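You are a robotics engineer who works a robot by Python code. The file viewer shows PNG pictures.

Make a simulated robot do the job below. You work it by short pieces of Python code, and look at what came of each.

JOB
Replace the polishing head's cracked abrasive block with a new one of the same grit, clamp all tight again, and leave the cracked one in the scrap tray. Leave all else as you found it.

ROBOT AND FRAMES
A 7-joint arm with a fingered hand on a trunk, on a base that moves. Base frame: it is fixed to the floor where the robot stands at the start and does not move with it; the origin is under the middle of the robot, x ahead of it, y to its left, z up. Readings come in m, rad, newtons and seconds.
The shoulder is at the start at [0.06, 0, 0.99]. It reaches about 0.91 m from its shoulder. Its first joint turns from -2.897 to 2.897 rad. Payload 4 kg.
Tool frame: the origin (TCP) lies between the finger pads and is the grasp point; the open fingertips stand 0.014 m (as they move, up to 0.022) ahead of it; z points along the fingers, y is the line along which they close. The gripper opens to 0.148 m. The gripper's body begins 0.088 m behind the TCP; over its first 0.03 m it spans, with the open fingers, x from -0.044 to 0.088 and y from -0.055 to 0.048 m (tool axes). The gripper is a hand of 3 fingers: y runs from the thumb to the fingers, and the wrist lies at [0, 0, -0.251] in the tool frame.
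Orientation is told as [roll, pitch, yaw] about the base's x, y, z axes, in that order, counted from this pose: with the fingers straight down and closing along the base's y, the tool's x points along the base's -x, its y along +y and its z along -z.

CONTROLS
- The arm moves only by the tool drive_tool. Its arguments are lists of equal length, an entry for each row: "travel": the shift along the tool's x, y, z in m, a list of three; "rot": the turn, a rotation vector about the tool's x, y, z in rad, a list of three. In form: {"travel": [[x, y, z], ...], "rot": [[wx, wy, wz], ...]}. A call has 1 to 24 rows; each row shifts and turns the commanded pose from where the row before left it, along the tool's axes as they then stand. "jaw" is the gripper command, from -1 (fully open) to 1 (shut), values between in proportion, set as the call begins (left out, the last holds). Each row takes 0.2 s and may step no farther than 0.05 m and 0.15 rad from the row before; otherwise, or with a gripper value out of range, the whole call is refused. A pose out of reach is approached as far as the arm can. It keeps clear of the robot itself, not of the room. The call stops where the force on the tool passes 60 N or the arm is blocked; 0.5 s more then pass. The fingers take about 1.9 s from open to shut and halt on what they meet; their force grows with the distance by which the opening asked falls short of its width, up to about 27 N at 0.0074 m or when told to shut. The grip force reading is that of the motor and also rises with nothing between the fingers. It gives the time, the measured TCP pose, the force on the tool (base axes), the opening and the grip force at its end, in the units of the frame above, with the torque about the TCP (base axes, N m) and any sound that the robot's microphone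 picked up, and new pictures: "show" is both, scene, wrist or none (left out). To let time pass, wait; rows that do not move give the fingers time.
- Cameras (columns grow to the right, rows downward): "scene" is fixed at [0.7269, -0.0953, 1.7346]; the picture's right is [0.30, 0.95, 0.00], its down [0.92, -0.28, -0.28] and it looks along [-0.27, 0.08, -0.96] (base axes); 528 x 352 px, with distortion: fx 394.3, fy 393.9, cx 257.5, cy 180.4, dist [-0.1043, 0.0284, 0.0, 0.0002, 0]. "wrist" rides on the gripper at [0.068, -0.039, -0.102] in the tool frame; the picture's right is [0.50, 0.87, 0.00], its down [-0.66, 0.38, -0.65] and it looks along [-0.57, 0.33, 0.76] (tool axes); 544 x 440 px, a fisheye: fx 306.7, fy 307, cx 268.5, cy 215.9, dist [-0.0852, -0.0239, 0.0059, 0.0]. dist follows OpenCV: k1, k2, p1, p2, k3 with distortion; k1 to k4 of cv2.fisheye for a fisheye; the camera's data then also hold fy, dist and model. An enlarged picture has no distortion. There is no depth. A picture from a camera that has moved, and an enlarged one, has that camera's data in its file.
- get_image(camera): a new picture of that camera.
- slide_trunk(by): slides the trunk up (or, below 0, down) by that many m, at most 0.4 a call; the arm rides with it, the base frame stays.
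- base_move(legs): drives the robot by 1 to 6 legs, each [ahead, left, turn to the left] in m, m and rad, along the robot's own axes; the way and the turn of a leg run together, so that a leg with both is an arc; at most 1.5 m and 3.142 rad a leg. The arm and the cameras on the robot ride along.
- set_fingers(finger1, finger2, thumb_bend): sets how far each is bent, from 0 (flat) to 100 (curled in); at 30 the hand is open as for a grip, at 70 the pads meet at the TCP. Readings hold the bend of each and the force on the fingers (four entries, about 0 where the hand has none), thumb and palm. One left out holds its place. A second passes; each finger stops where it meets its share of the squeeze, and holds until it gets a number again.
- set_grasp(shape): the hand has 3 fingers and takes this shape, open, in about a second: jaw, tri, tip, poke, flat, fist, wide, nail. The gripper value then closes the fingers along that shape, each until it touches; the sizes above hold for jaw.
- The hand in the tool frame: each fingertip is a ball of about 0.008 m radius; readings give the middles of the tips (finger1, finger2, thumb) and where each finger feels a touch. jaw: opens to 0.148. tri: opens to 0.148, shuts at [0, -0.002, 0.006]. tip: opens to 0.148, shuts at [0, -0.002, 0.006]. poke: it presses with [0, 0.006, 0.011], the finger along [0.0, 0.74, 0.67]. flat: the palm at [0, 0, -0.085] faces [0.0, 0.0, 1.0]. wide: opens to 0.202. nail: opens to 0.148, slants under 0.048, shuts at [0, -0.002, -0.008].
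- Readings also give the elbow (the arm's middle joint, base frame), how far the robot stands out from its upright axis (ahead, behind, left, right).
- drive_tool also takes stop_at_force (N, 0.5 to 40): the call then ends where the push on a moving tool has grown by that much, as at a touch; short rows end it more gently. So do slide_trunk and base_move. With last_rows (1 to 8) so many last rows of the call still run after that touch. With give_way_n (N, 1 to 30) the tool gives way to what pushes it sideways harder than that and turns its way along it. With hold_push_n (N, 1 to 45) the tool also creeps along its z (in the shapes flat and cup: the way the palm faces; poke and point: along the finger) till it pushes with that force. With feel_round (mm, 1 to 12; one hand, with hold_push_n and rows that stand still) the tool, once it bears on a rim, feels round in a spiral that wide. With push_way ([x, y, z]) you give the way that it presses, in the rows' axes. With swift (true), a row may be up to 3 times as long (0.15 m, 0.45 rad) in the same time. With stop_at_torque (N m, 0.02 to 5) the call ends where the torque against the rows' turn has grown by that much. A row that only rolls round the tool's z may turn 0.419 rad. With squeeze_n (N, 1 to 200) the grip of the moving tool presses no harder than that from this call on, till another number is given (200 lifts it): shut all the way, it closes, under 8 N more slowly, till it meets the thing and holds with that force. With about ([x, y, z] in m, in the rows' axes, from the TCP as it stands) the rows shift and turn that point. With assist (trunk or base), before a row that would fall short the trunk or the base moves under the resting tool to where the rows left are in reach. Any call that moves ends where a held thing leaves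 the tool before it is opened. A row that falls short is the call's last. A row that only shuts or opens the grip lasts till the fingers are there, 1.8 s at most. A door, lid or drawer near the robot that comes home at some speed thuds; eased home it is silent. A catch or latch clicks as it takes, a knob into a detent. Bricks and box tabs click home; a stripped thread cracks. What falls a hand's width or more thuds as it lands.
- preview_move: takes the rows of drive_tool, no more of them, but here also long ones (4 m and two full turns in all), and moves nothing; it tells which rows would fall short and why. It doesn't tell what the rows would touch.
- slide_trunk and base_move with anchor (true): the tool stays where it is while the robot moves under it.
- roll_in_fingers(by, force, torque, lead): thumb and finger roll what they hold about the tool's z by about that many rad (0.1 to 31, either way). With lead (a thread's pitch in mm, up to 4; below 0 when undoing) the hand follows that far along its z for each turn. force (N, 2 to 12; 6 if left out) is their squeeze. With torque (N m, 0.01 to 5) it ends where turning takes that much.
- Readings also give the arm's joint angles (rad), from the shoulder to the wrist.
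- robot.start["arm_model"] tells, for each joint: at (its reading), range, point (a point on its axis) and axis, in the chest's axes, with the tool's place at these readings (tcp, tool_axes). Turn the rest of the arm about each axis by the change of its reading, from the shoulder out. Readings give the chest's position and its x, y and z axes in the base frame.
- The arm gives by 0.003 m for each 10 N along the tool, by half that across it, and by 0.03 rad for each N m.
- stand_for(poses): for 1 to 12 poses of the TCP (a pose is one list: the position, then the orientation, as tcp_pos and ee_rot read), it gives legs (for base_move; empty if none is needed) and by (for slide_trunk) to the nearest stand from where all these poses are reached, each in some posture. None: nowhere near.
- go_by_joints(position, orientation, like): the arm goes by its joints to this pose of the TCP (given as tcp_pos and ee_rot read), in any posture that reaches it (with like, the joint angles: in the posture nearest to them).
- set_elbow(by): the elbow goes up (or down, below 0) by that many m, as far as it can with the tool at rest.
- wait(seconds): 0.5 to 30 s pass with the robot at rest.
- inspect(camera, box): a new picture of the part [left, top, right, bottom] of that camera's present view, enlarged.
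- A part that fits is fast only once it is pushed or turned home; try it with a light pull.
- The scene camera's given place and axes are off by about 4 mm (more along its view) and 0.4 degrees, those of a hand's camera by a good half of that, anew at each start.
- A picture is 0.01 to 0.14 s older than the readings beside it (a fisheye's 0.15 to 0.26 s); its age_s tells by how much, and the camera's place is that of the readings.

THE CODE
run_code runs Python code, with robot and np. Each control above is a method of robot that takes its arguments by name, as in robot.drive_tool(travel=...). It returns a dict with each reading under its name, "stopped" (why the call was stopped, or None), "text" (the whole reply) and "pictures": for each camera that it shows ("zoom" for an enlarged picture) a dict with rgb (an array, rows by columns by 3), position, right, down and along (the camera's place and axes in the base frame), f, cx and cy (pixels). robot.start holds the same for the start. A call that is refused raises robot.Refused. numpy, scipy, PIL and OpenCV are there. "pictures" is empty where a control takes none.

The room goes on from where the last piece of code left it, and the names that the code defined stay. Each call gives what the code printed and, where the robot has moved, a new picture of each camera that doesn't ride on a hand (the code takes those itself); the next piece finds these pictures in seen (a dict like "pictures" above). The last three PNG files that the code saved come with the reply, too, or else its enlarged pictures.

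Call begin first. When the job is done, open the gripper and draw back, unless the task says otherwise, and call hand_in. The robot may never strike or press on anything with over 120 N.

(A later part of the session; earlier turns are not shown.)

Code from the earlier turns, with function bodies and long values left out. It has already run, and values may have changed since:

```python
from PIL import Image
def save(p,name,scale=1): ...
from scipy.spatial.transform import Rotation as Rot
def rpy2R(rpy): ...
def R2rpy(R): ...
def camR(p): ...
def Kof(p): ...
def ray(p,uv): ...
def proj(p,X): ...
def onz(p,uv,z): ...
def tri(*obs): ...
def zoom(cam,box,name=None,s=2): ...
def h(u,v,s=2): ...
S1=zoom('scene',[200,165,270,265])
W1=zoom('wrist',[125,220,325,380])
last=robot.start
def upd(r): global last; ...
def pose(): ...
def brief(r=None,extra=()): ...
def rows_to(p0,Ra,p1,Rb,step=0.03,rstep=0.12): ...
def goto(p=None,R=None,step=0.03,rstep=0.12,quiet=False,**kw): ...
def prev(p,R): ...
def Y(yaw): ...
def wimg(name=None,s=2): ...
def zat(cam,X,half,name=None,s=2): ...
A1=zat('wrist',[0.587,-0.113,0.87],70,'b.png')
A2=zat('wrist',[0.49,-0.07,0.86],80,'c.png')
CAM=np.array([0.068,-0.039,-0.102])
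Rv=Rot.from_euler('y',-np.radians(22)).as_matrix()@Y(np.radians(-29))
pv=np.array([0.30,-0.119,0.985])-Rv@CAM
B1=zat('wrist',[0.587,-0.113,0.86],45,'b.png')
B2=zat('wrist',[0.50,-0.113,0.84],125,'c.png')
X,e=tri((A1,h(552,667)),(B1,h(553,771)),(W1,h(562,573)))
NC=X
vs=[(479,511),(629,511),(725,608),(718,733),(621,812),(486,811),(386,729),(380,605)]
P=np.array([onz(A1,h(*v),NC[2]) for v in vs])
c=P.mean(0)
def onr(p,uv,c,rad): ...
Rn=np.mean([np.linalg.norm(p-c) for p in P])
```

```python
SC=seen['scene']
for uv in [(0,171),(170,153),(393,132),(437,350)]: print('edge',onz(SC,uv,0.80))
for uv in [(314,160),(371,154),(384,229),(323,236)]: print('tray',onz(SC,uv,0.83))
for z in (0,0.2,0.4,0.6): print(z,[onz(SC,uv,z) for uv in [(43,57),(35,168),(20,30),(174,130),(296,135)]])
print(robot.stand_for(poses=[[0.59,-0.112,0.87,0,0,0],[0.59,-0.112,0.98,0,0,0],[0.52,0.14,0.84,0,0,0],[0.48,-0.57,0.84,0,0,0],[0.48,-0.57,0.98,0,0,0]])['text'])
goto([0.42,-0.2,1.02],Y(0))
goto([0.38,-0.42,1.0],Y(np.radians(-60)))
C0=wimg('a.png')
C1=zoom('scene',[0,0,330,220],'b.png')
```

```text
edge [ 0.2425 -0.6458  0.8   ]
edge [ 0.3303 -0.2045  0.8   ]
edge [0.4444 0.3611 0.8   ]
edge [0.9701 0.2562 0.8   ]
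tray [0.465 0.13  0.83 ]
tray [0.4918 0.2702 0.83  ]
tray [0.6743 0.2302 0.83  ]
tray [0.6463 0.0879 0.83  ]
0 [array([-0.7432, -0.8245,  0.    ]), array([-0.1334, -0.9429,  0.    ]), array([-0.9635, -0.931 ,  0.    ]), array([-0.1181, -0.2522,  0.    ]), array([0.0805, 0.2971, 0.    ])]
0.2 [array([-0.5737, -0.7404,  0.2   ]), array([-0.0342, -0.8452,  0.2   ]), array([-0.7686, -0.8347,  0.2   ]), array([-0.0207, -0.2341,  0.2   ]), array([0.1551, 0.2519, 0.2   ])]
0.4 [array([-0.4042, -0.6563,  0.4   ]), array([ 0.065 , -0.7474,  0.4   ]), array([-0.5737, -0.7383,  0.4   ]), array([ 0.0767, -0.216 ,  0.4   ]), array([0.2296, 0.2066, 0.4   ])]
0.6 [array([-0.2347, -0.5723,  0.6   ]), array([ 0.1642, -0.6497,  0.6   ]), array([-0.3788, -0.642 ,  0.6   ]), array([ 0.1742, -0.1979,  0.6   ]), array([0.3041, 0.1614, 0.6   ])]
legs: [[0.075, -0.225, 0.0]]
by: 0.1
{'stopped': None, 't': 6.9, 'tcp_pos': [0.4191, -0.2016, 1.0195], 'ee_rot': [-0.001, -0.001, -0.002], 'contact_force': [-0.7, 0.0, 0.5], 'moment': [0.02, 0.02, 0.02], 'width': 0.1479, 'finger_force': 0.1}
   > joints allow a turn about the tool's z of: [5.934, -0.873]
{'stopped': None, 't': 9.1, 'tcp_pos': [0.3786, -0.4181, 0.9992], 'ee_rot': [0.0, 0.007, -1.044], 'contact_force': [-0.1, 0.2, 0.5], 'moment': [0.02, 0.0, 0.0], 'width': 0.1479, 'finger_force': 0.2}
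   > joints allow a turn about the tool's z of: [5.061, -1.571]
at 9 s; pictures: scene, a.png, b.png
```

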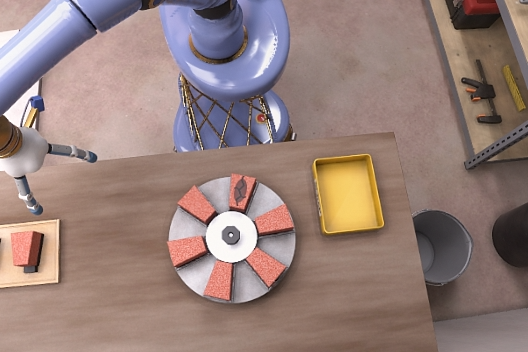

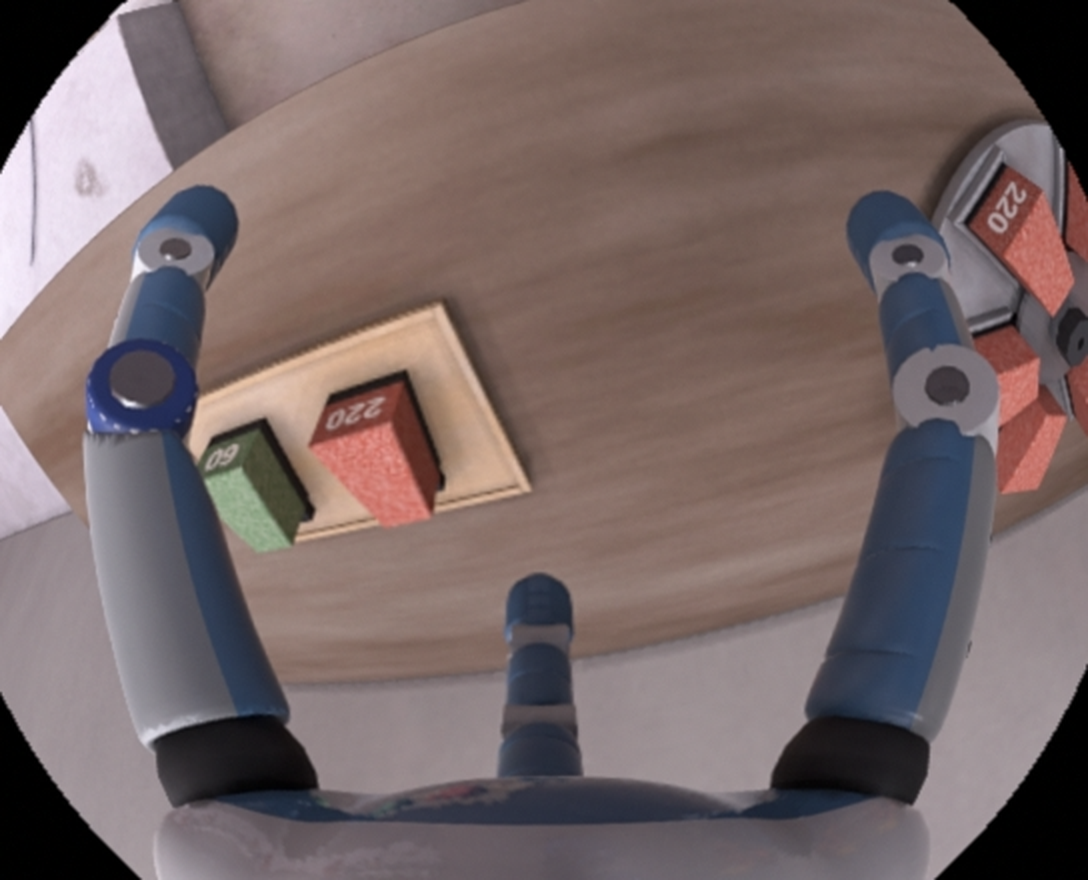

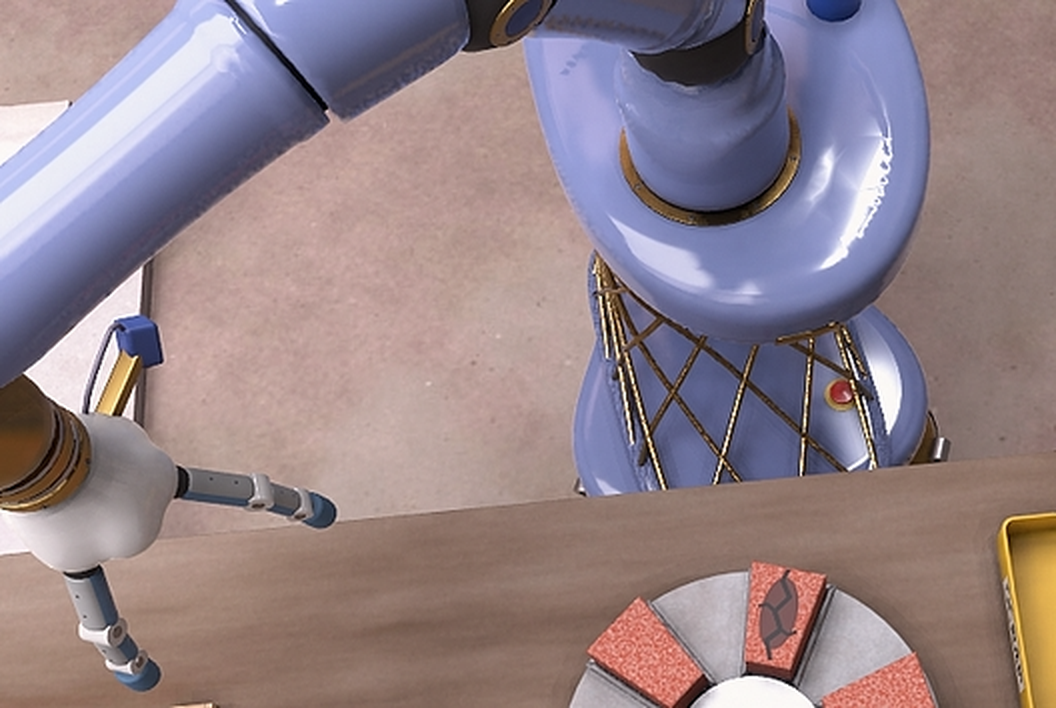

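```python
goto([0.48,-0.08,1.0],Y(0),quiet=True)
r=upd(robot.base_move(legs=[[-0.036,-0.17,0.0]]));brief(r,('robot x, y, heading','stands out'))
r=upd(robot.slide_trunk(by=0.06));brief(r,('chest position',))
for p,yaw in [([0.59,-0.112,0.87],0),([0.59,-0.112,1.0],0),([0.54,0.16,0.84],0),([0.48,-0.575,0.84],0),([0.48,-0.575,0.98],0)]:
    print(p);prev(p,Y(yaw))
```

```text
{'stopped': None, 't': 13.8, 'tcp_pos': [0.4471, -0.2526, 1.0006], 'ee_rot': [-0.009, -0.003, -0.005], 'contact_force': [1.0, 0.1, 0.4], 'moment': [0.01, -0.02, 0.0], 'width': 0.1479, 'finger_force': 0.0, 'robot x, y, heading': [-0.0391, -0.1729, -0.001], 'stands out': [0.566, 0.323, 0.32, 0.296]}
{'stopped': None, 't': 15.1, 'tcp_pos': [0.4463, -0.2509, 1.0592], 'ee_rot': [-0.009, -0.003, -0.005], 'contact_force': [0.0, -0.2, 0.4], 'moment': [0.01, 0.02, -0.01], 'width': 0.1479, 'finger_force': 0.1, 'chest position': [-0.037, -0.1689, 1.0486]}
[0.59, -0.112, 0.87]
every row is in reach
fingertips at the last pose, as now bent (base frame): [[0.519, -0.072, 0.864], [0.661, -0.072, 0.864], [0.59, -0.195, 0.865]]
[0.59, -0.112, 1.0]
every row is in reach
fingertips at the last pose, as now bent (base frame): [[0.519, -0.072, 0.995], [0.661, -0.072, 0.995], [0.59, -0.195, 0.995]]
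[0.54, 0.16, 0.84]
every row is in reach
fingertips at the last pose, as now bent (base frame): [[0.469, 0.2, 0.834], [0.611, 0.2, 0.834], [0.54, 0.077, 0.834]]
[0.48, -0.575, 0.84]
every row is in reach
fingertips at the last pose, as now bent (base frame): [[0.408, -0.535, 0.835], [0.55, -0.535, 0.835], [0.479, -0.658, 0.835]]
[0.48, -0.575, 0.98]
every row is in reach
fingertips at the last pose, as now bent (base frame): [[0.408, -0.535, 0.975], [0.55, -0.535, 0.975], [0.479, -0.658, 0.975]]
at 15 s; pictures: scene
```

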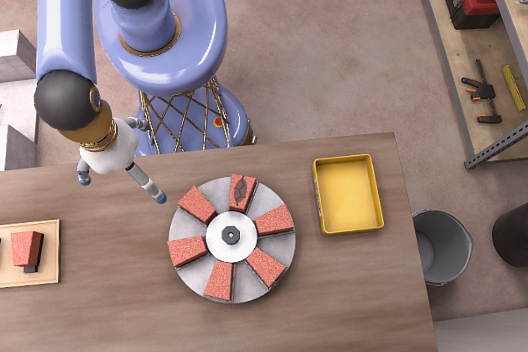

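```python
views=[]
NC=np.array([0.5895,-0.112,0.880])
goto([0.5,-0.2,1.0],Y(0),quiet=True)
for yaw,z in [(45,0.95),(0,0.99),(-45,0.93),(-90,0.97),(-135,0.93),(-180,0.99),(-225,0.95),(-270,0.93)]:
    r=goto([NC[0],NC[1],z],Y(np.radians(yaw)),rstep=0.14,quiet=True)
    r=upd(robot.wait(seconds=0.5))
    p=zat('wrist',NC,100)
    views.append((p,pose())); print(yaw,r['tcp_pos'],r['ee_rot'],r['stopped'],r['joint angles'])
im=np.vstack([np.hstack([v[0]['rgb'] for v in views[:4]]),np.hstack([v[0]['rgb'] for v in views[4:]])])
Image.fromarray(im).save('a.png')
```

```text
45 [0.591, -0.1086, 0.9511] [0.004, 0.0, 0.793] None [-0.117, 0.74, -0.019, 1.166, 0.016, 1.239, -2.269]
0 [0.5907, -0.1135, 0.9912] [0.001, -0.001, 0.0] None [-0.213, 0.714, -0.211, 1.107, 0.141, 1.333, -1.555]
-45 [0.5884, -0.1108, 0.9297] [-0.002, 0.002, -0.783] None [-0.295, 0.775, -0.342, 1.216, 0.255, 1.194, -0.838]
-90 [0.5889, -0.1122, 0.9703] [0.004, -0.003, -1.579] None [-0.387, 0.768, -0.527, 1.15, 0.367, 1.309, -0.105]
-135 [0.591, -0.1132, 0.929] [-0.002, 0.001, -2.35] None [-0.468, 0.852, -0.681, 1.208, 0.524, 1.255, 0.578]
-180 [0.5904, -0.1101, 0.9895] [0.005, 0.002, 3.138] None [-0.525, 0.838, -0.841, 1.11, 0.59, 1.422, 1.358]
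-225 [0.5876, -0.1144, 0.9508] [-0.004, -0.003, 2.359] None [-0.59, 0.918, -0.97, 1.196, 0.737, 1.375, 2.04]
-270 [0.5898, -0.1124, 0.9307] [0.001, 0.0, 1.571] None [-0.637, 1.009, -1.091, 1.211, 0.867, 1.393, 2.772]
at 34 s; pictures: scene
```

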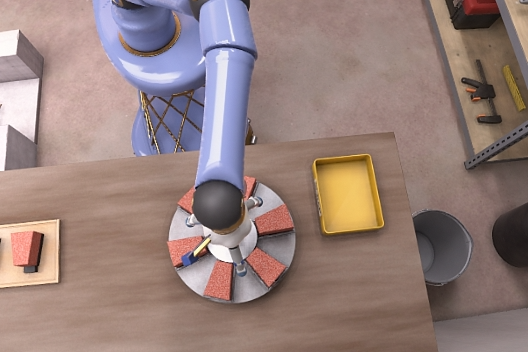

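View /workdir/runs/start0/a.png

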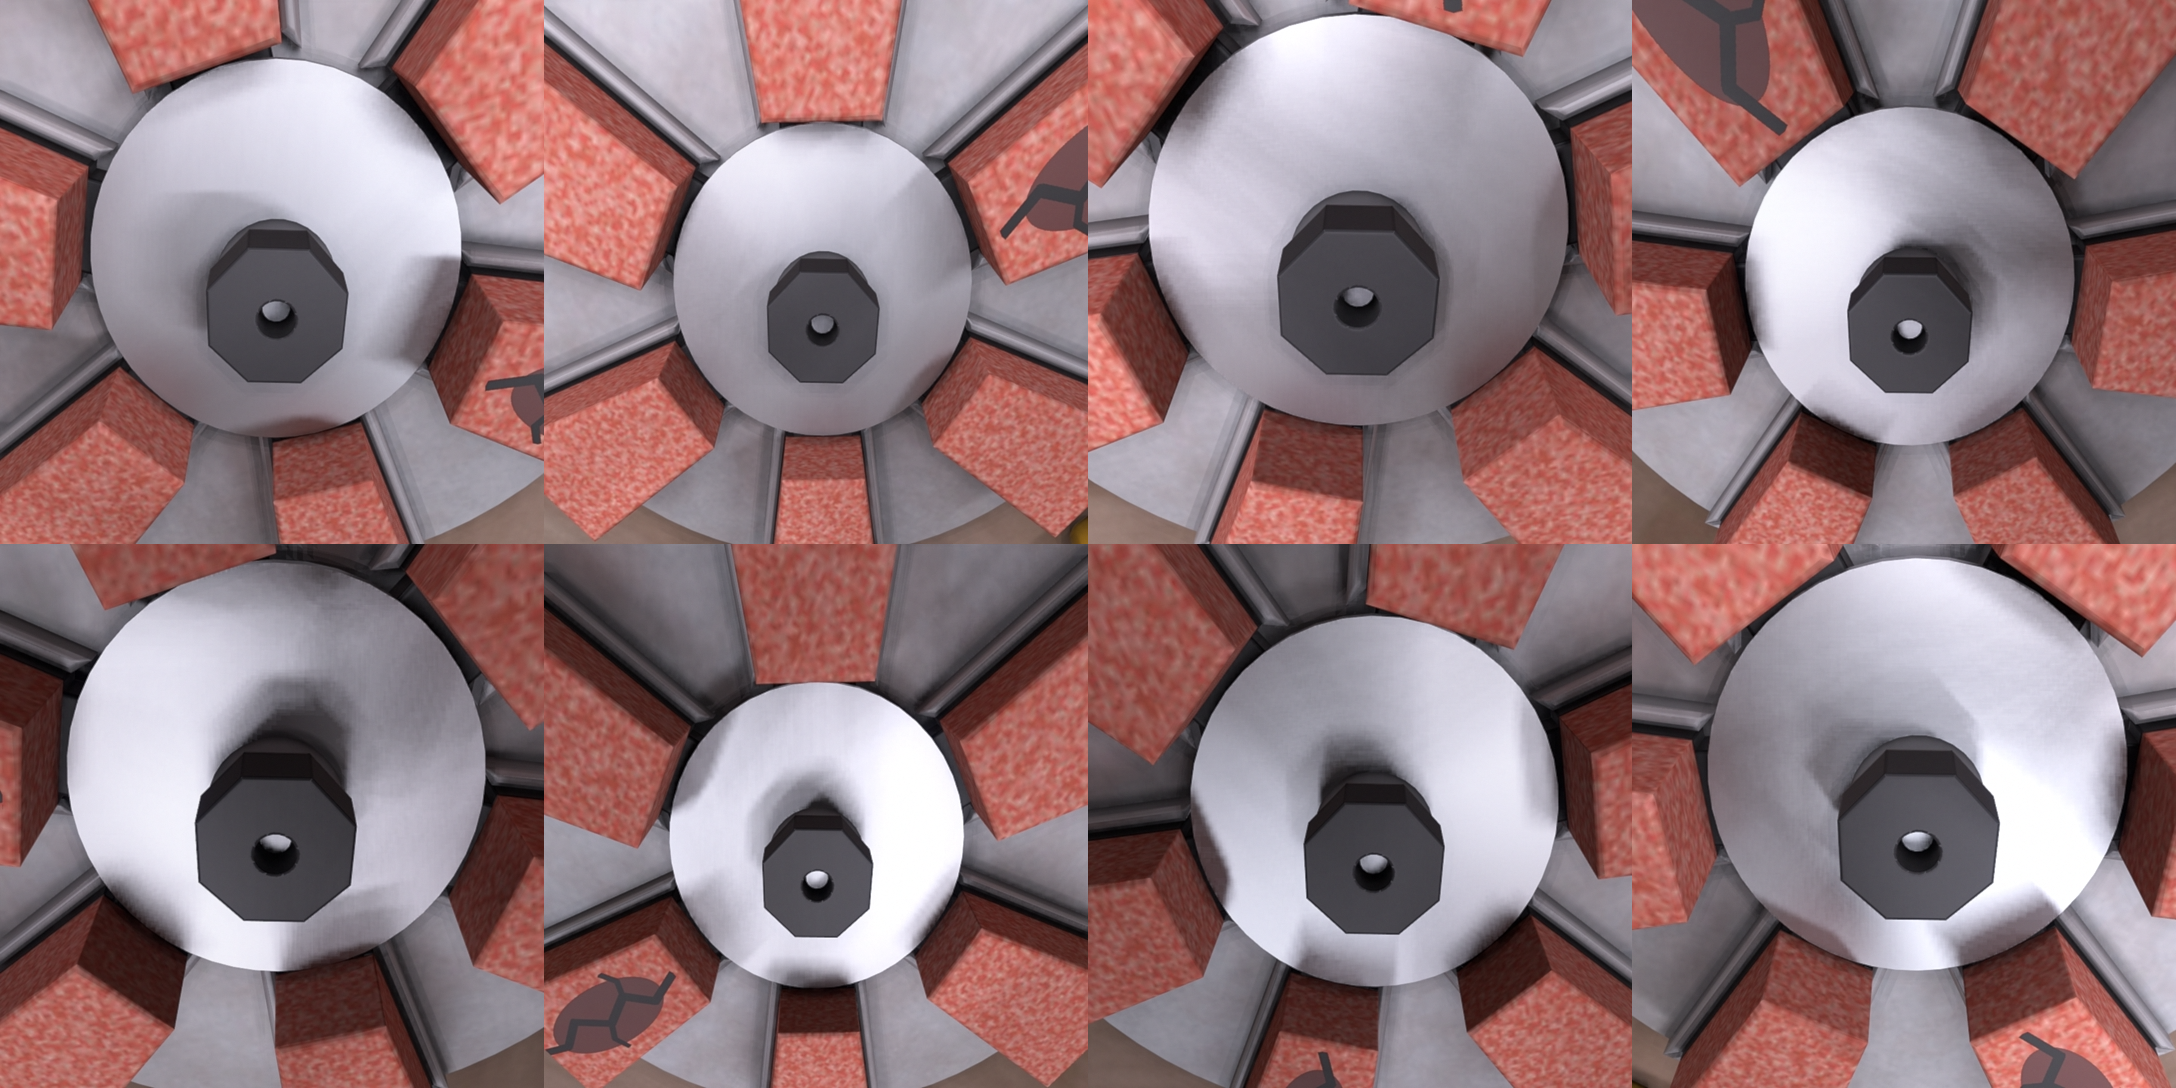

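```python
from scipy.optimize import least_squares
from scipy.ndimage import map_coordinates, gaussian_filter
def adj(p,d,n=None):
    q=dict(p); C=camR(p); U,_,Vt=np.linalg.svd(C); C=U@Vt
    pos=np.array(p['position'])+C@d[:3]; C2=C@Rot.from_rotvec(d[3:6]).as_matrix()
    if n is not None:
        tcp=np.array(p['position'])+C@np.array([0,-0.0066,0.129]); Rn=Rot.from_rotvec(n[3:6]).as_matrix()
        pos=tcp+Rn@(pos-tcp)+n[:3]; C2=Rn@C2
    q.update(position=pos,right=C2[:,0],down=C2[:,1],along=C2[:,2]); return q
def Rz(a): return Rot.from_euler('z',a).as_matrix()
def sig(p,kind):
    a=p['rgb'].astype(float)
    s=(a[...,0]-0.5*(a[...,1]+a[...,2]))/(a.sum(2)/3+30)*200 if kind=='red' else np.log(a.mean(2)+10)*100
    return gaussian_filter(s,1.0)
def find_edge(S,uv,nrm,rng,sign):
    t=np.arange(-rng,rng+.01,0.25); P=uv[:,None,:]+nrm[:,None,:]*t[None,:,None]
    v=map_coordinates(S,[P[...,1],P[...,0]],order=1,mode='nearest'); g=np.gradient(v,axis=1)*4*sign
    i=g.argmax(1); ok=(i>0)&(i<len(t)-1)&(uv.min(1)>rng+2)&(uv[:,0]<S.shape[1]-rng-2)&(uv[:,1]<S.shape[0]-rng-2)
    return uv+nrm*t[i][:,None],g.max(1),ok
def model(m):
    # returns list of (kind, pts, outward normals)
    c=np.array([m[0],m[1],0]);out=[]
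    for k in range(8):
        a=m[4]+k*np.pi/4; n=np.array([np.cos(a),np.sin(a),0]); t=np.array([-n[1],n[0],0])
        out.append(('nut',c+n*m[3]+np.outer(np.linspace(-.006,.006,5),t)+[0,0,m[2]],n,t))
    for k in range(6):
        R=Rz(m[5]+k*np.pi/3); ri,ro,wi,wo,zt=m[6:11]
        Q=np.array([[ri,-wi,zt],[ro,-wo,zt],[ro,wo,zt],[ri,wi,zt]])@R.T+[m[11],m[12],0]
        for j in range(4):
            a,b=Q[j],Q[(j+1)%4]; t=(b-a)/np.linalg.norm(b-a); n=np.array([t[1],-t[0],0])
            out.append(('red',a+np.outer(np.linspace(.1,.9,6),b-a),n,t))
    return out
pics=[v[0] for v in views]+[A1,A2,B1,B2,W1]
SG=[{k:sig(p,k) for k in('nut','red')} for p in pics]
m0=np.array([0.5895,-0.112,0.880,0.0194,np.radians(29.2),np.radians(30.8),0.06,0.137,0.017,0.028,0.883,0.5895,-0.112])
x=np.concatenate([m0,np.zeros(6),np.zeros(6*len(pics))])
for rng in (12,6,3,3):
    obs=[];M=model(x[:13])
    for i,p in enumerate(pics):
        q=adj(p,x[13:19],x[19+6*i:25+6*i])
        for j,(kind,P,n,t) in enumerate(M):
            v=q['position']-P.mean(0)
            if v@n/np.linalg.norm(v)>-0.03: continue
            uv=proj(q,P);tt=proj(q,P+t*1e-3)-uv;tt/=np.linalg.norm(tt,axis=1)[:,None];nn=np.stack([tt[:,1],-tt[:,0]],1)
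            nn*=np.sign(((proj(q,P+n*1e-3)-uv)*nn).sum(1))[:,None]
            e,g,ok=find_edge(SG[i][kind],uv,nn,rng*(2 if p['f']>1200 else 1),1 if kind=='nut' else -1); ok&=g>(8 if kind=='nut' else 10)
            if ok.any(): obs.append((i,j,ok,e[ok],nn[ok]))
    def res(x):
        M=model(x[:13]);qs=[adj(p,x[13:19],x[19+6*i:25+6*i]) for i,p in enumerate(pics)]
        r=np.concatenate([((proj(qs[i],M[j][1][ok])-e)*nn).sum(1)*700/pics[i]['f'] for i,j,ok,e,nn in obs])
        r=np.sign(r)*np.sqrt(np.log1p((r/0.7)**2))
        return np.concatenate([r,x[13:19]/np.array([.002]*3+[.004]*3),(x[19:].reshape(-1,6)/np.array([.0008]*3+[.002]*3)).ravel()])
    s=least_squares(res,x,x_scale=0.001,max_nfev=15);x=s.x
    print(rng,len(s.fun),s.cost,x[:13],np.degrees(x[4:6]),x[13:19])
print(x[19:].reshape(-1,6)*1000)
DC=x[13:19].copy();HM=x[:13].copy()
```

```text
12 634 142.17303939082734 [ 0.5887 -0.1128  0.877   0.0195  0.5091  0.5419  0.0602  0.1351  0.0168
  0.0279  0.8813  0.5887 -0.1129] [29.1665 31.0467] [-0.0009 -0.0003  0.0016  0.0055  0.0006 -0.0046]
6 658 124.83555305727975 [ 0.5887 -0.1128  0.8771  0.0195  0.5118  0.5415  0.0601  0.1351  0.0168
  0.0278  0.8815  0.5887 -0.1128] [29.3259 31.023 ] [-0.0005 -0.0002  0.0016  0.0056 -0.0011 -0.0054]
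3 659 122.22690632384108 [ 0.5888 -0.1128  0.8773  0.0195  0.5115  0.5417  0.0601  0.1353  0.0168
  0.0278  0.8816  0.5888 -0.1128] [29.309  31.0358] [-0.0005 -0.0001  0.0014  0.0054 -0.0011 -0.0055]
3 659 120.44240864365362 [ 0.5888 -0.1128  0.8771  0.0195  0.5123  0.5416  0.0601  0.1352  0.0168
  0.0279  0.8815  0.5887 -0.1128] [29.3543 31.034 ] [-0.0006 -0.0002  0.0015  0.0054 -0.0008 -0.0051]
[[-0.3823  0.4893  0.0841  0.7777  0.4462 -1.0244]
 [ 1.1423 -0.337   0.7452 -1.0647 -2.5938 -0.7847]
 [ 0.9653  0.0771 -1.2778 -0.1999 -0.4395  0.8804]
 [-0.9497  0.1809  0.187  -0.8505  0.4914 -0.0187]
 [ 0.1062 -0.8551  0.354  -0.7351 -0.286  -0.8303]
 [ 0.103  -0.358   0.3542  0.0662  0.831   0.5134]
 [ 0.4296  0.3836  0.0379  0.0338  0.1702 -1.0809]
 [ 0.4453  0.5878 -0.0108  0.6892 -0.72   -0.5688]
 [-1.3399 -0.2769 -0.6907 -0.0526  1.1493  0.27  ]
 [-1.5047 -0.4492  0.4462 -0.4021  0.9433  1.9155]
 [ 0.4742  0.0148 -0.5367  0.1114  3.0503  0.3572]
 [ 0.2342  0.2963 -0.5896 -0.6846  3.4213  1.0198]
 [ 0.2838  0.2419  0.8985  2.6388 -0.9147  0.1197]]
at 34 s; pictures: none, as the robot has not moved
```

```python
cal=lambda p: adj(p,DC)
HC=np.array([0.5888,-0.1128,0.0])
b1=adj(B1,DC,x[19+60:25+60]);a1=adj(A1,DC,x[19+48:25+48]);b2=adj(B2,DC,x[19+66:25+66]);a2=adj(A2,DC,x[19+54:25+54])
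print('nut edge top/bot',onr(b1,h(531,676),HC,0.0211),onr(b1,h(531,494),HC,0.0211))
for z in (0.846,0.848,0.85):
    print(z,[round(np.linalg.norm((onz(a1,h(*u),z)-HC)[:2]),4) for u in [(91,490),(1019,480),(565,926)]],'hub',np.linalg.norm((onz(a1,h(555,409),z)-HC)[:2]),np.linalg.norm((onz(b1,h(555,371),z)-HC)[:2]),'disc',np.linalg.norm((onz(b1,h(560,137),z)-HC)[:2]))
print('disc bottom',onr(b1,h(560,77),HC,0.057))
print('corner red bottom',tri((a2,h(441,605)),(b2,h(765,513))))
print('wall',tri((a2,h(452,551)),(b2,h(753,426))))
goto([HC[0],HC[1],0.95],Y(np.radians(-240)),quiet=True)
r=upd(robot.set_elbow(by=0.1));brief(r,('elbow','joint angles'))
def still(n=2,**kw):
    return upd(robot.drive_tool(travel=[[0,0,0]]*n,rot=[[0,0,0]]*n,**kw))
for sh in ('tip','tri'):
    r=upd(robot.set_grasp(shape=sh))
    for j in (-0.4,0,0.2,0.4,0.5):
        r=still(1,jaw=j);print(sh,j,r['width'],r['fingertips'],r['bend'])
    wimg(sh+'.png',1.5)
```

```text
nut edge top/bot [ 0.5678 -0.1152  0.877 ] [ 0.5678 -0.1153  0.8613]
0.846 [np.float64(0.0575), np.float64(0.0574), np.float64(0.0592)] hub 0.0175532685516137 0.012425142903856583 disc 0.051812531518027206
0.848 [np.float64(0.0572), np.float64(0.0571), np.float64(0.0577)] hub 0.01840193693085794 0.01645706183650927 disc 0.05526237319928187
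0.85 [np.float64(0.0568), np.float64(0.0569), np.float64(0.0563)] hub 0.01925069272311376 0.02048899442238331 disc 0.05871222075837288
disc bottom [ 0.5318 -0.1141  0.8439]
corner red bottom (array([ 0.4569, -0.0717,  0.8434]), [0.0007, 0.0007])
wall (array([ 0.4476, -0.0735,  0.8306]), [0.0007, 0.0007])
{'stopped': None, 't': 36.5, 'tcp_pos': [0.5892, -0.1118, 0.949], 'ee_rot': [-0.001, 0.003, 2.094], 'contact_force': [0.2, -0.1, -0.2], 'moment': [0.02, 0.02, -0.01], 'width': 0.1479, 'finger_force': 0.1, 'elbow': [0.273, -0.1374, 1.2771], 'joint angles': [-0.126, 0.73, -0.038, 1.192, 0.024, 1.22, 2.705]}
   > out of reach, approached as far as the arm can: row 1
tip -0.4 0.1039 [[0.0514, 0.0303, 0.0053], [-0.0515, 0.0304, 0.0064], [0.0004, -0.0615, 0.0058]] [42.0, 42.0, 42.0]
tip 0 0.0734 [[0.0372, 0.022, 0.0062], [-0.0387, 0.0218, 0.0069], [-0.0001, -0.045, 0.0057]] [50.0, 50.0, 50.0]
tip 0.2 0.0588 [[0.0325, 0.0195, 0.0056], [-0.0312, 0.0192, 0.0062], [0.0003, -0.0371, 0.0058]] [54.0, 54.0, 54.0]
tip 0.4 0.0442 [[0.0241, 0.014, 0.0054], [-0.025, 0.0141, 0.0048], [0.0002, -0.0294, 0.0052]] [59.0, 59.0, 58.0]
tip 0.5 0.037 [[0.0205, 0.0118, 0.0058], [-0.0211, 0.0114, 0.0045], [0.0003, -0.0262, 0.0042]] [61.0, 61.0, 59.0]
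tri -0.4 0.1036 [[0.0523, 0.03, 0.0065], [-0.0512, 0.0296, 0.0061], [-0.0001, -0.06, 0.0063]] [42.0, 42.0, 42.0]
tri 0 0.074 [[0.0396, 0.0239, 0.0061], [-0.0384, 0.022, 0.0059], [0.0002, -0.045, 0.0054]] [50.0, 50.0, 50.0]
tri 0.2 0.0596 [[0.032, 0.0185, 0.007], [-0.0325, 0.0188, 0.0063], [-0.0001, -0.0372, 0.0062]] [54.0, 54.0, 54.0]
tri 0.4 0.0432 [[0.025, 0.0148, 0.0066], [-0.0252, 0.0144, 0.0064], [-0.0004, -0.0306, 0.0068]] [59.0, 59.0, 58.0]
tri 0.5 0.0352 [[0.0196, 0.0113, 0.0054], [-0.0209, 0.0118, 0.0048], [-0.0003, -0.0242, 0.0051]] [62.0, 62.0, 60.0]
at 51 s; pictures: scene, tip.png, tri.png
```

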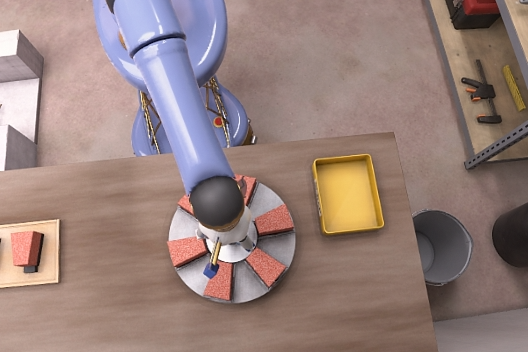

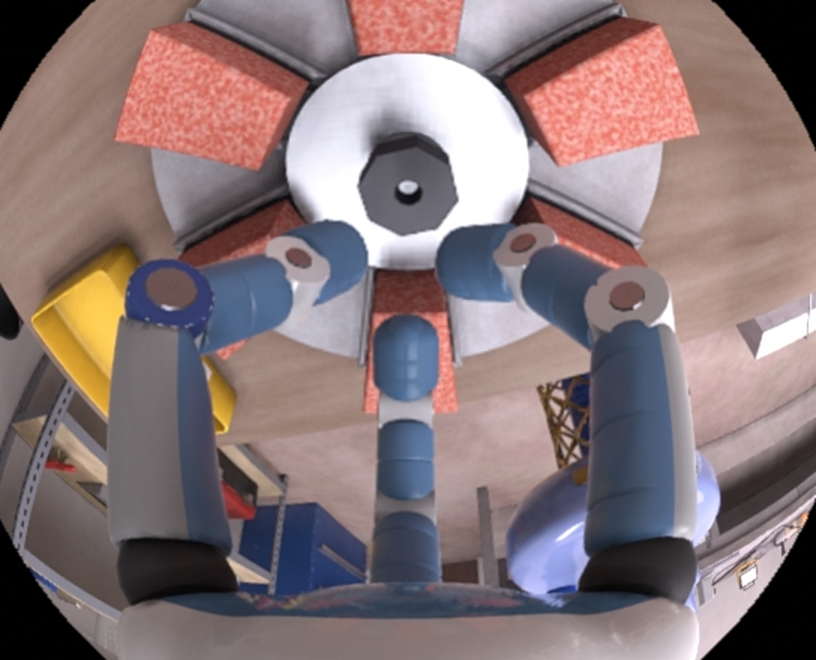

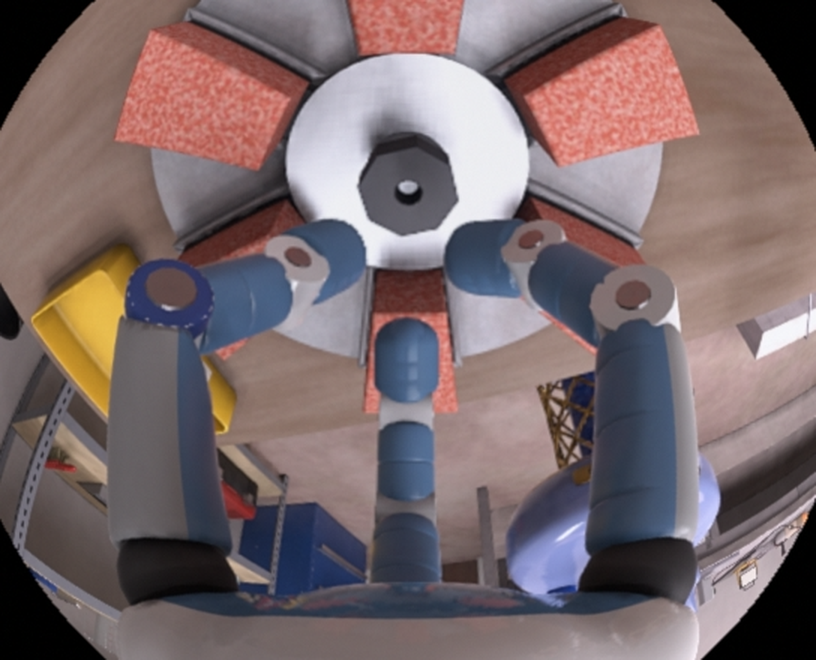

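```python
def totool(p):
    q=dict(cal(p));P,R=pose()
    q.update(position=R.T@(q['position']-P),right=R.T@q['right'],down=R.T@q['down'],along=R.T@q['along']);return q
r=upd(robot.set_grasp(shape='tip'));r=still(1,jaw=0.3);print(r['width'],r['fingertips'])
F0=wimg('a.png');F1=zoom('wrist',[60,110,260,260],'b.png')
q=totool(F1);print(q['position'])
im=Image.fromarray(F1['rgb']).resize((1088,1088),Image.LANCZOS)
from PIL import ImageDraw
d=ImageDraw.Draw(im)
for y in np.arange(0.02,0.101,0.01):
    uv=proj(q,np.array([[0.008,-y,z] for z in np.arange(-0.06,0.021,0.01)]))*2+.5
    d.line([tuple(u) for u in uv],fill=(255,255,0));d.text(tuple(uv[-1]),'%d'%round(y*1000),fill=(255,255,0))
for z in np.arange(-0.06,0.021,0.01):
    uv=proj(q,np.array([[0.008,-y,z] for y in np.arange(0.02,0.101,0.01)]))*2+.5
    d.line([tuple(u) for u in uv],fill=(0,255,0));d.text(tuple(uv[0]),'%d'%round(z*1000),fill=(0,255,0))
im.save('b.png')
```

```text
0.0512 [[0.0289, 0.0157, 0.0061], [-0.029, 0.0159, 0.0055], [-0.0003, -0.0336, 0.0061]]
[ 0.0668 -0.0398 -0.0977]
at 54 s; pictures: scene, a.png, b.png
```

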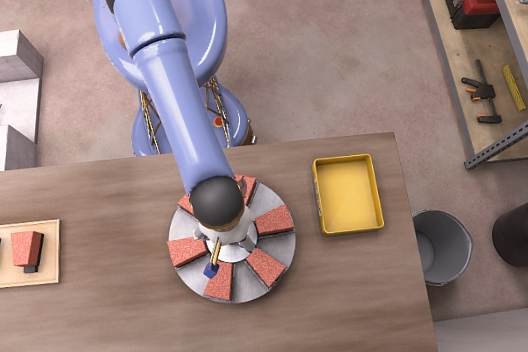

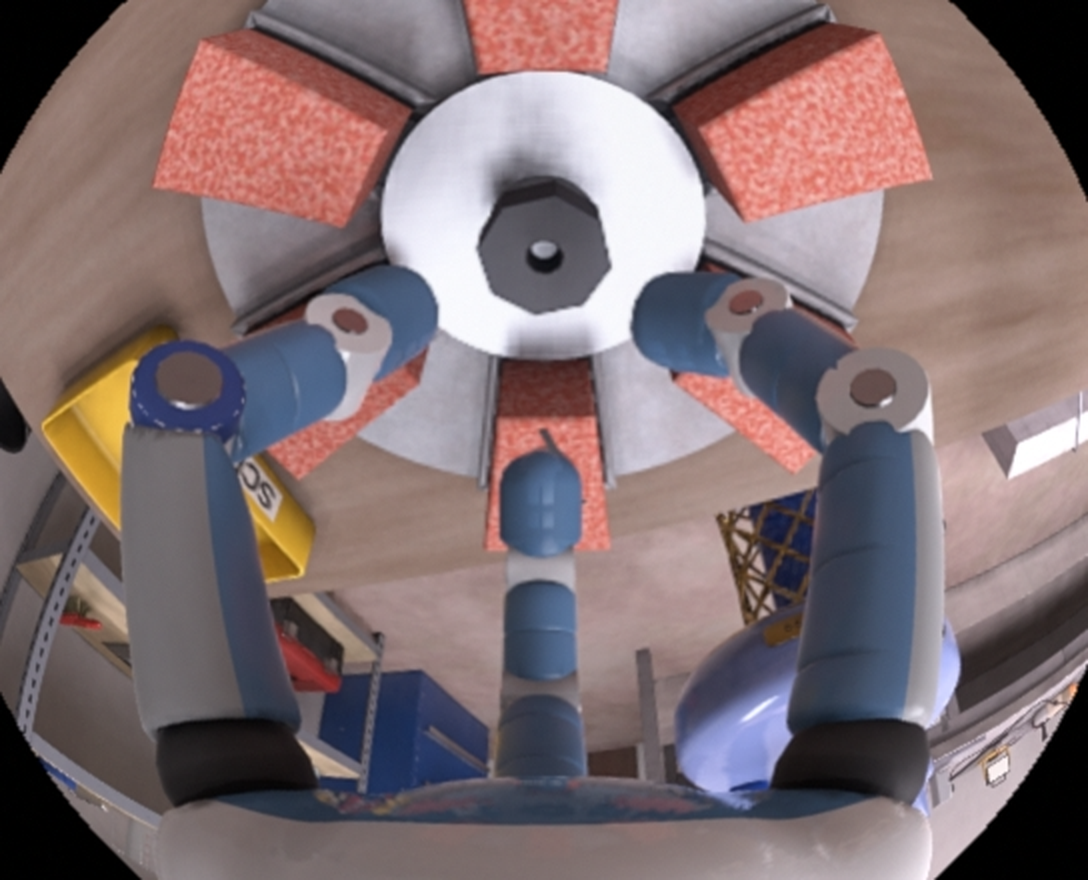

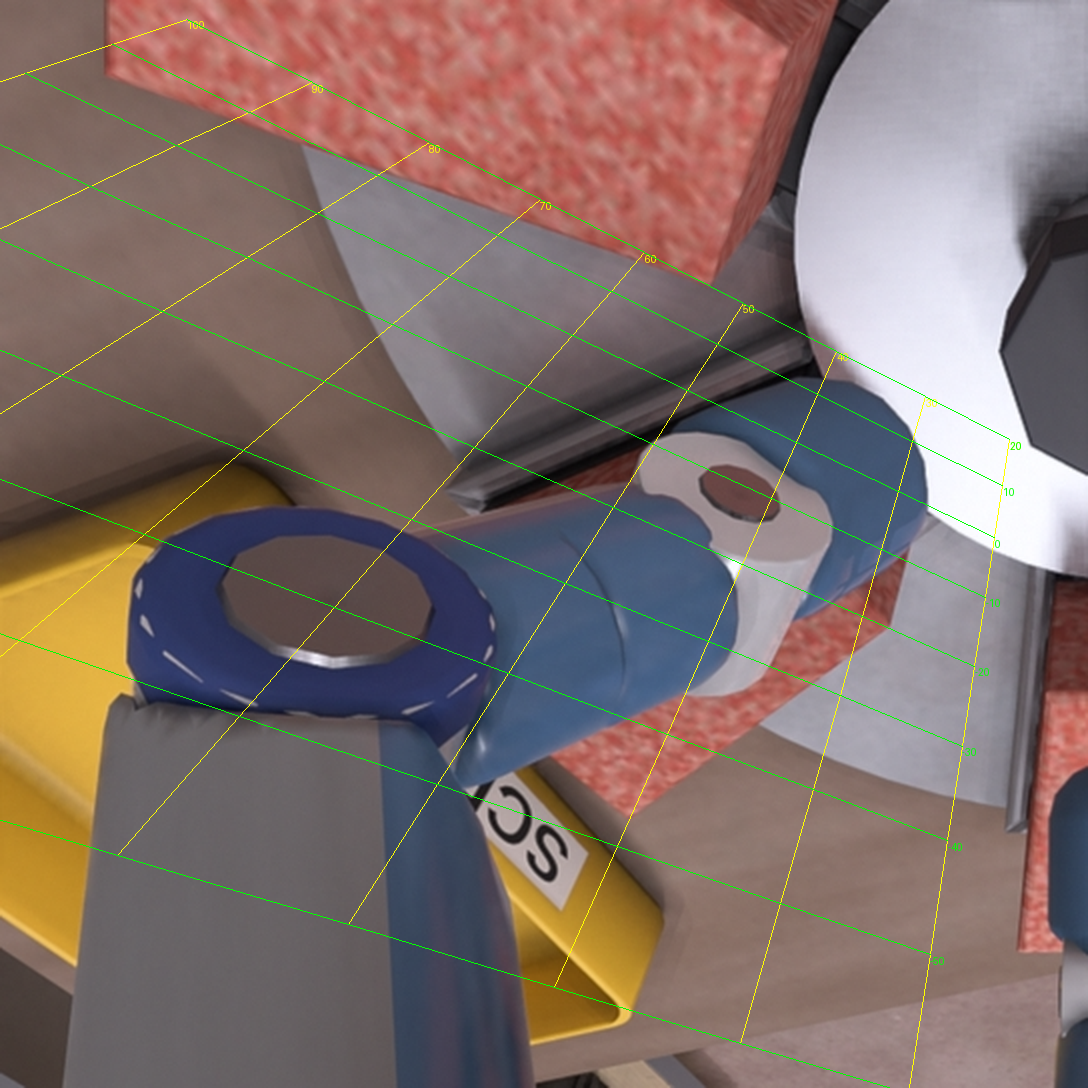

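```python
YN=np.radians(119.35)
goto([HC[0],HC[1],0.90],Y(YN),quiet=True)
goto([HC[0],HC[1],0.875],Y(YN),step=0.005,stop_at_force=4)
def nutpic(name):
    p=zat('wrist',[HC[0],HC[1],0.87],110,name);return p
G0=nutpic('a.png')
r=still(3,jaw=1,squeeze_n=15);brief(r,('fingertips','finger forces'))
G1=nutpic('b.png')
```

```text
{'stopped': None, 't': 56.3, 'tcp_pos': [0.588, -0.1105, 0.8767], 'ee_rot': [0.002, 0.001, 2.085], 'contact_force': [0.4, -0.4, -0.1], 'moment': [0.0, 0.0, 0.0], 'width': 0.0526, 'finger_force': 0.0}
   > joints allow a turn about the tool's z of: [0.698, -6.283]
{'stopped': None, 't': 57.9, 'tcp_pos': [0.5879, -0.1106, 0.8768], 'ee_rot': [0.002, 0.001, 2.085], 'contact_force': [0.4, -1.7, -1.0], 'moment': [-0.08, 0.02, 0.05], 'width': 0.0357, 'finger_force': 10.6, 'fingertips': [[0.0236, 0.0138, 0.0065], [-0.0223, 0.0134, 0.0052], [0.0006, -0.0243, 0.0058]], 'finger forces': [9.1, 8.1, 0.0, 0.1, 9.1, 0.0]}
   > mean force: [0.08, -0.25, 0.11]
   > touch: [[0.0198, 0.0097, 0.0061], [-0.0174, 0.0088, 0.0046], [0.0, -0.0186, 0.0058]]
   > joints allow a turn about the tool's z of: [0.698, -6.283]
at 58 s; pictures: scene, a.png, b.png
```

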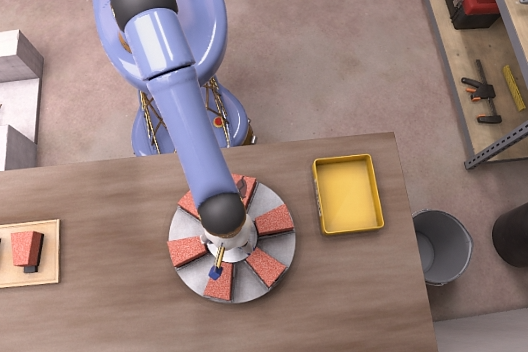

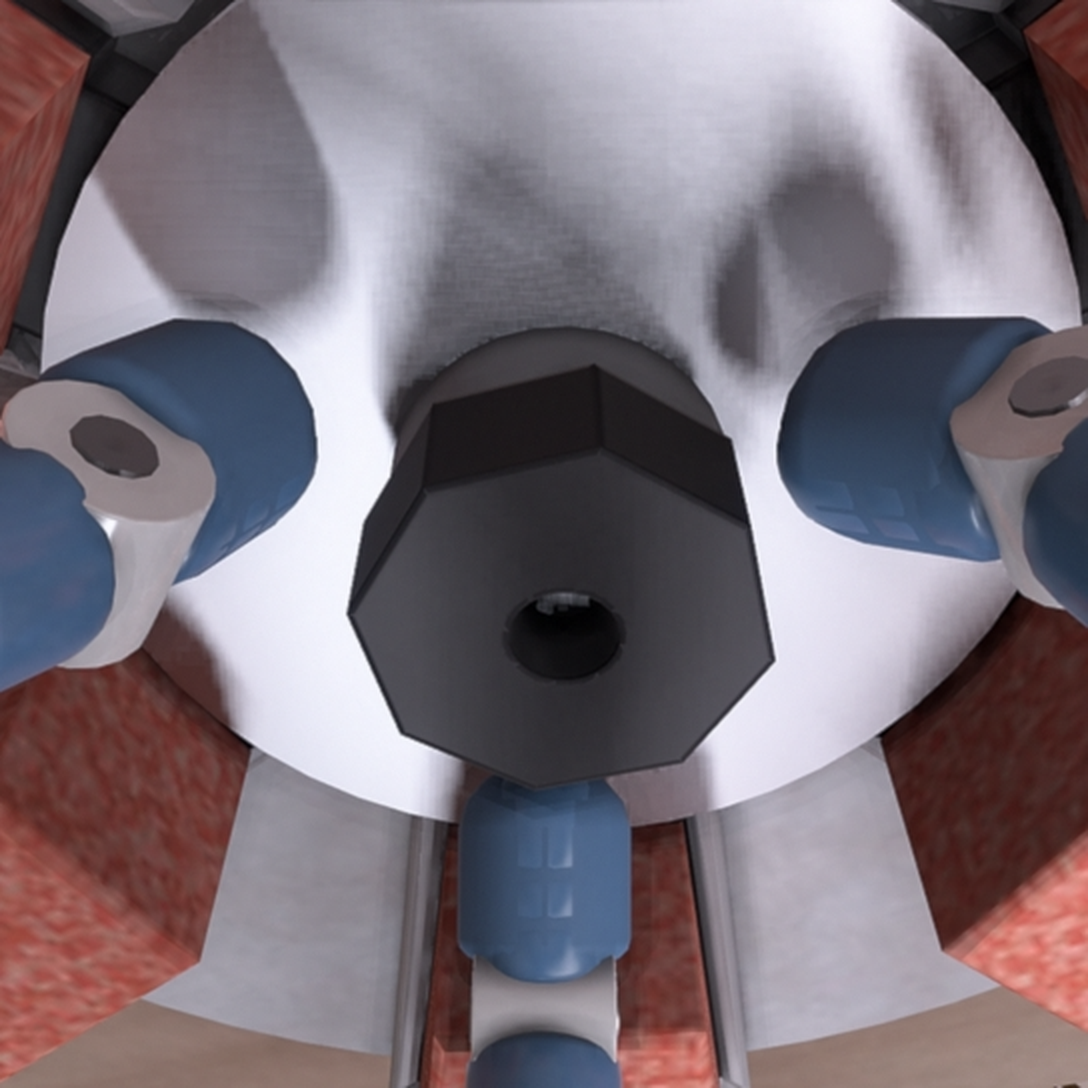

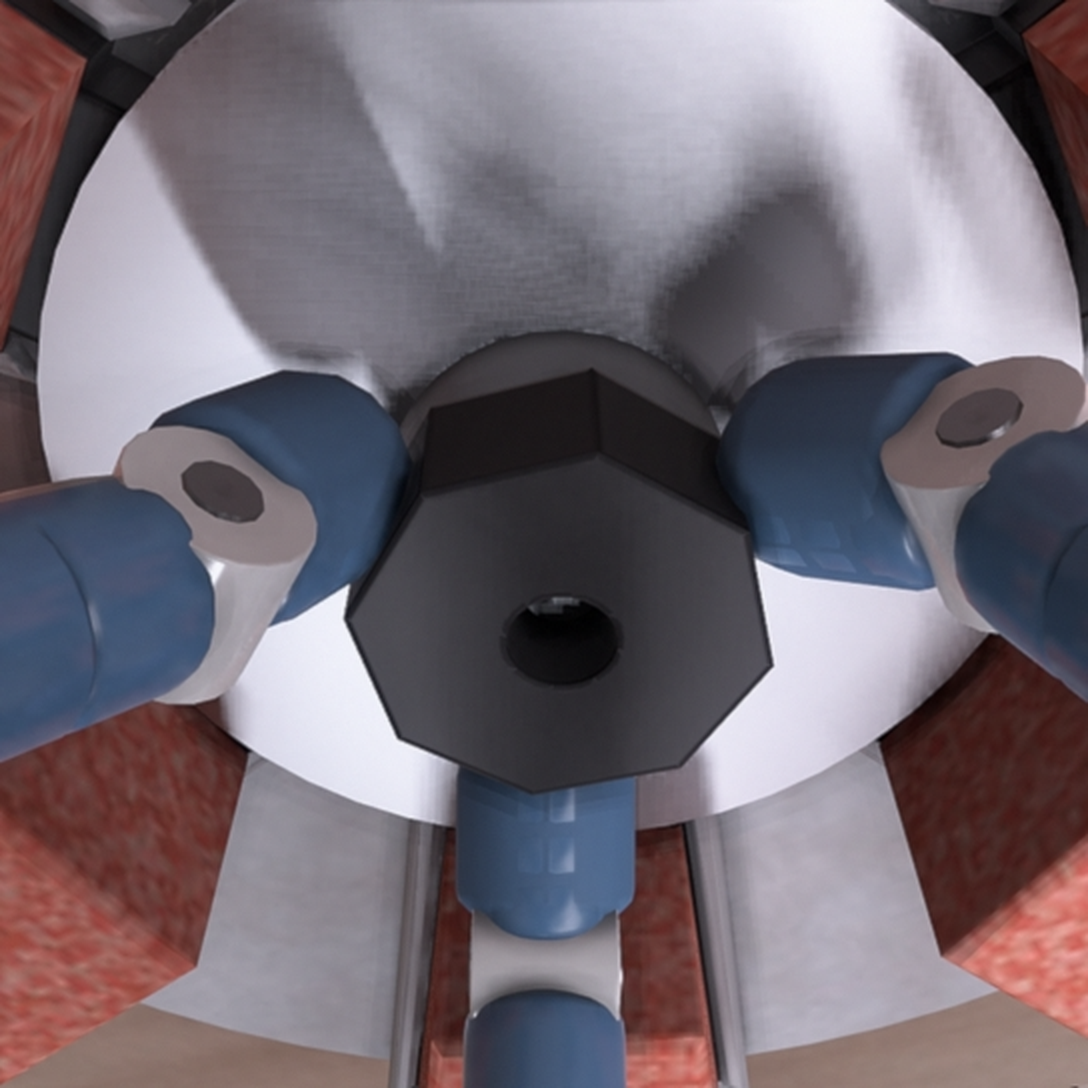

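```python
Cs=[]
for p,(P,R) in views+[(G1,pose())]:
    print(R.T@(p['position']-P), (R.T@camR(p)).T.ravel()); Cs.append(R.T@camR(p))
CR=Rot.from_matrix(Cs).mean().as_matrix();print(CR.T)
def intool(p):
    q=dict(p);q.update(position=CAM.copy(),right=CR[:,0],down=CR[:,1],along=CR[:,2]);return adj(q,DC)
def campose(p):
    C=camR(p);U,_,Vt=np.linalg.svd(C);R=U@Vt@CR.T;return p['position']-R@CAM,R
print([campose(v[0])[0] for v in views])
def draw(p,q,lines,name,s=2):
    im=Image.fromarray(p['rgb']).resize((p['rgb'].shape[1]*s,p['rgb'].shape[0]*s),Image.LANCZOS);d=ImageDraw.Draw(im)
    for L in lines:
        uv=(proj(q,np.array(L))+.5)*s-.5;d.line([tuple(u) for u in uv],fill=(0,255,0))
    im.save(name)
def edgefit(p,q,mod,x0,prior,rngs=(14,7,3,3),gmin=4,verbose=True):
    # mod(x)-> list of (kind,P,n,t,sign)
    S={k:sig(p,k) for k in('nut','red')};x=np.array(x0,float);x0=x.copy()
    for rng in rngs:
        obs=[]
        for j,(kind,P,n,t,sg) in enumerate(mod(x)):
            if sg==0: continue
            uv=proj(q,P);tt=proj(q,P+t*1e-3)-uv;tt/=np.linalg.norm(tt,axis=1)[:,None];nn=np.stack([tt[:,1],-tt[:,0]],1)
            nn*=np.sign(((proj(q,P+n*1e-3)-uv)*nn).sum(1))[:,None]
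            e,g,ok=find_edge(S[kind],uv,nn,rng,sg);ok&=g>gmin
            if ok.any(): obs.append((j,ok,e[ok],nn[ok]))
        def raw(x):
            M=mod(x);return np.concatenate([((proj(q,M[j][1][ok])-e)*nn).sum(1) for j,ok,e,nn in obs])
        def res(x):
            r=raw(x);return np.concatenate([np.sign(r)*np.sqrt(np.log1p((r/max(0.8,rng/5))**2)),(x-x0)/prior])
        x=least_squares(res,x,x_scale=prior,max_nfev=30).x
    r=raw(x)
    if verbose: print('   fit n',len(r),'inl',int((abs(r)<1).sum()))
    return x
def nutmod(q):
    def mod(x):
        R=Rot.from_rotvec([x[4],x[5],0]).as_matrix();c=x[:3];out=[]
        for k in range(8):
            a=x[3]+k*np.pi/4;n=R@np.array([np.cos(a),np.sin(a),0]);t=R@np.array([-np.sin(a),np.cos(a),0])
            P=c+n*0.0195+np.outer(np.linspace(-.007,.007,8),t);v=q['position']-P.mean(0);f=v@n/np.linalg.norm(v)
            out.append(('nut',P,n,t,1 if f<0 else -1))
            out.append(('nut',P+R@np.array([0,0,0.016]),n,t,1 if f>0.15 else 0))
        a=np.linspace(0,2*np.pi,16,endpoint=False);n=np.stack([np.cos(a),np.sin(a),0*a],1)@R.T;t=np.stack([-np.sin(a),np.cos(a),0*a],1)@R.T
        out.append(('nut',c+n*0.0055,n,t,1))
        return out
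    return mod
def fit_nut(p,x0,name=None):
    q=intool(p);mod=nutmod(q)
    x=edgefit(p,q,mod,list(x0)+[0,0],np.array([.005,.005,.005,.3,.01,.01]),gmin=3)
    if name: draw(p,q,[m[1] for m in mod(x) if m[4]],name)
    print('nut in tool',x[:3],'ang',np.degrees(x[3]).round(1),'tilt',x[4:]);return x
fit_nut(G0,[0,0,-0.001,0],'a.png');nx=fit_nut(G1,[0,0,-0.001,0],'b.png')
```

```text
[ 0.0677 -0.0403 -0.1015] [ 0.5011  0.8653  0.0008 -0.6553  0.3801 -0.6527 -0.5652  0.3267  0.7576]
[ 0.0695 -0.039  -0.1005] [ 0.5006  0.8657  0.0004 -0.6548  0.3789 -0.654  -0.5662  0.3271  0.7566]
[ 0.0676 -0.0408 -0.1024] [ 0.498   0.8671  0.0007 -0.6554  0.3769 -0.6544 -0.5677  0.3256  0.7561]
[ 0.0674 -0.0379 -0.1014] [ 0.5015  0.8652 -0.0004 -0.6536  0.3786 -0.6552 -0.5668  0.3289  0.7554]
[ 0.069  -0.0409 -0.1016] [ 0.4989  0.8667  0.0015 -0.6554  0.3784 -0.6536 -0.567   0.3251  0.7569]
[ 0.0666 -0.0397 -0.1021] [ 0.4986  0.8668  0.0003 -0.6549  0.3769 -0.6549 -0.5679  0.3265  0.7556]
[ 0.0675 -0.0396 -0.1012] [ 0.4993  0.8664  0.     -0.6553  0.3776 -0.6542 -0.5667  0.3266  0.7564]
[ 0.0675 -0.0391 -0.1008] [ 0.4999  0.8661  0.0006 -0.6553  0.3786 -0.6536 -0.5663  0.3264  0.7568]
[ 0.0692 -0.0391 -0.1011] [ 0.499   0.8667  0.001  -0.656   0.3784 -0.653  -0.5663  0.3252  0.7573]
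[[ 0.4997  0.8662  0.0005]
 [-0.6551  0.3783 -0.654 ]
 [-0.5667  0.3264  0.7565]]
[array([ 0.592 , -0.1094,  0.9504]), array([ 0.5891, -0.1134,  0.9897]), array([ 0.5874, -0.1125,  0.9301]), array([ 0.5904, -0.1129,  0.9698]), array([ 0.5902, -0.1111,  0.9286]), array([ 0.5888, -0.1094,  0.9897]), array([ 0.5876, -0.1136,  0.9501]), array([ 0.5899, -0.112 ,  0.9295])]
   fit n 94 inl 82
nut in tool [ 0.0011  0.0021 -0.0013] ang 0.3 tilt [0.0213 0.0039]
   fit n 97 inl 91
nut in tool [ 0.0009  0.002  -0.0019] ang 0.4 tilt [0.0228 0.0005]
at 58 s; pictures: a.png, b.png
```

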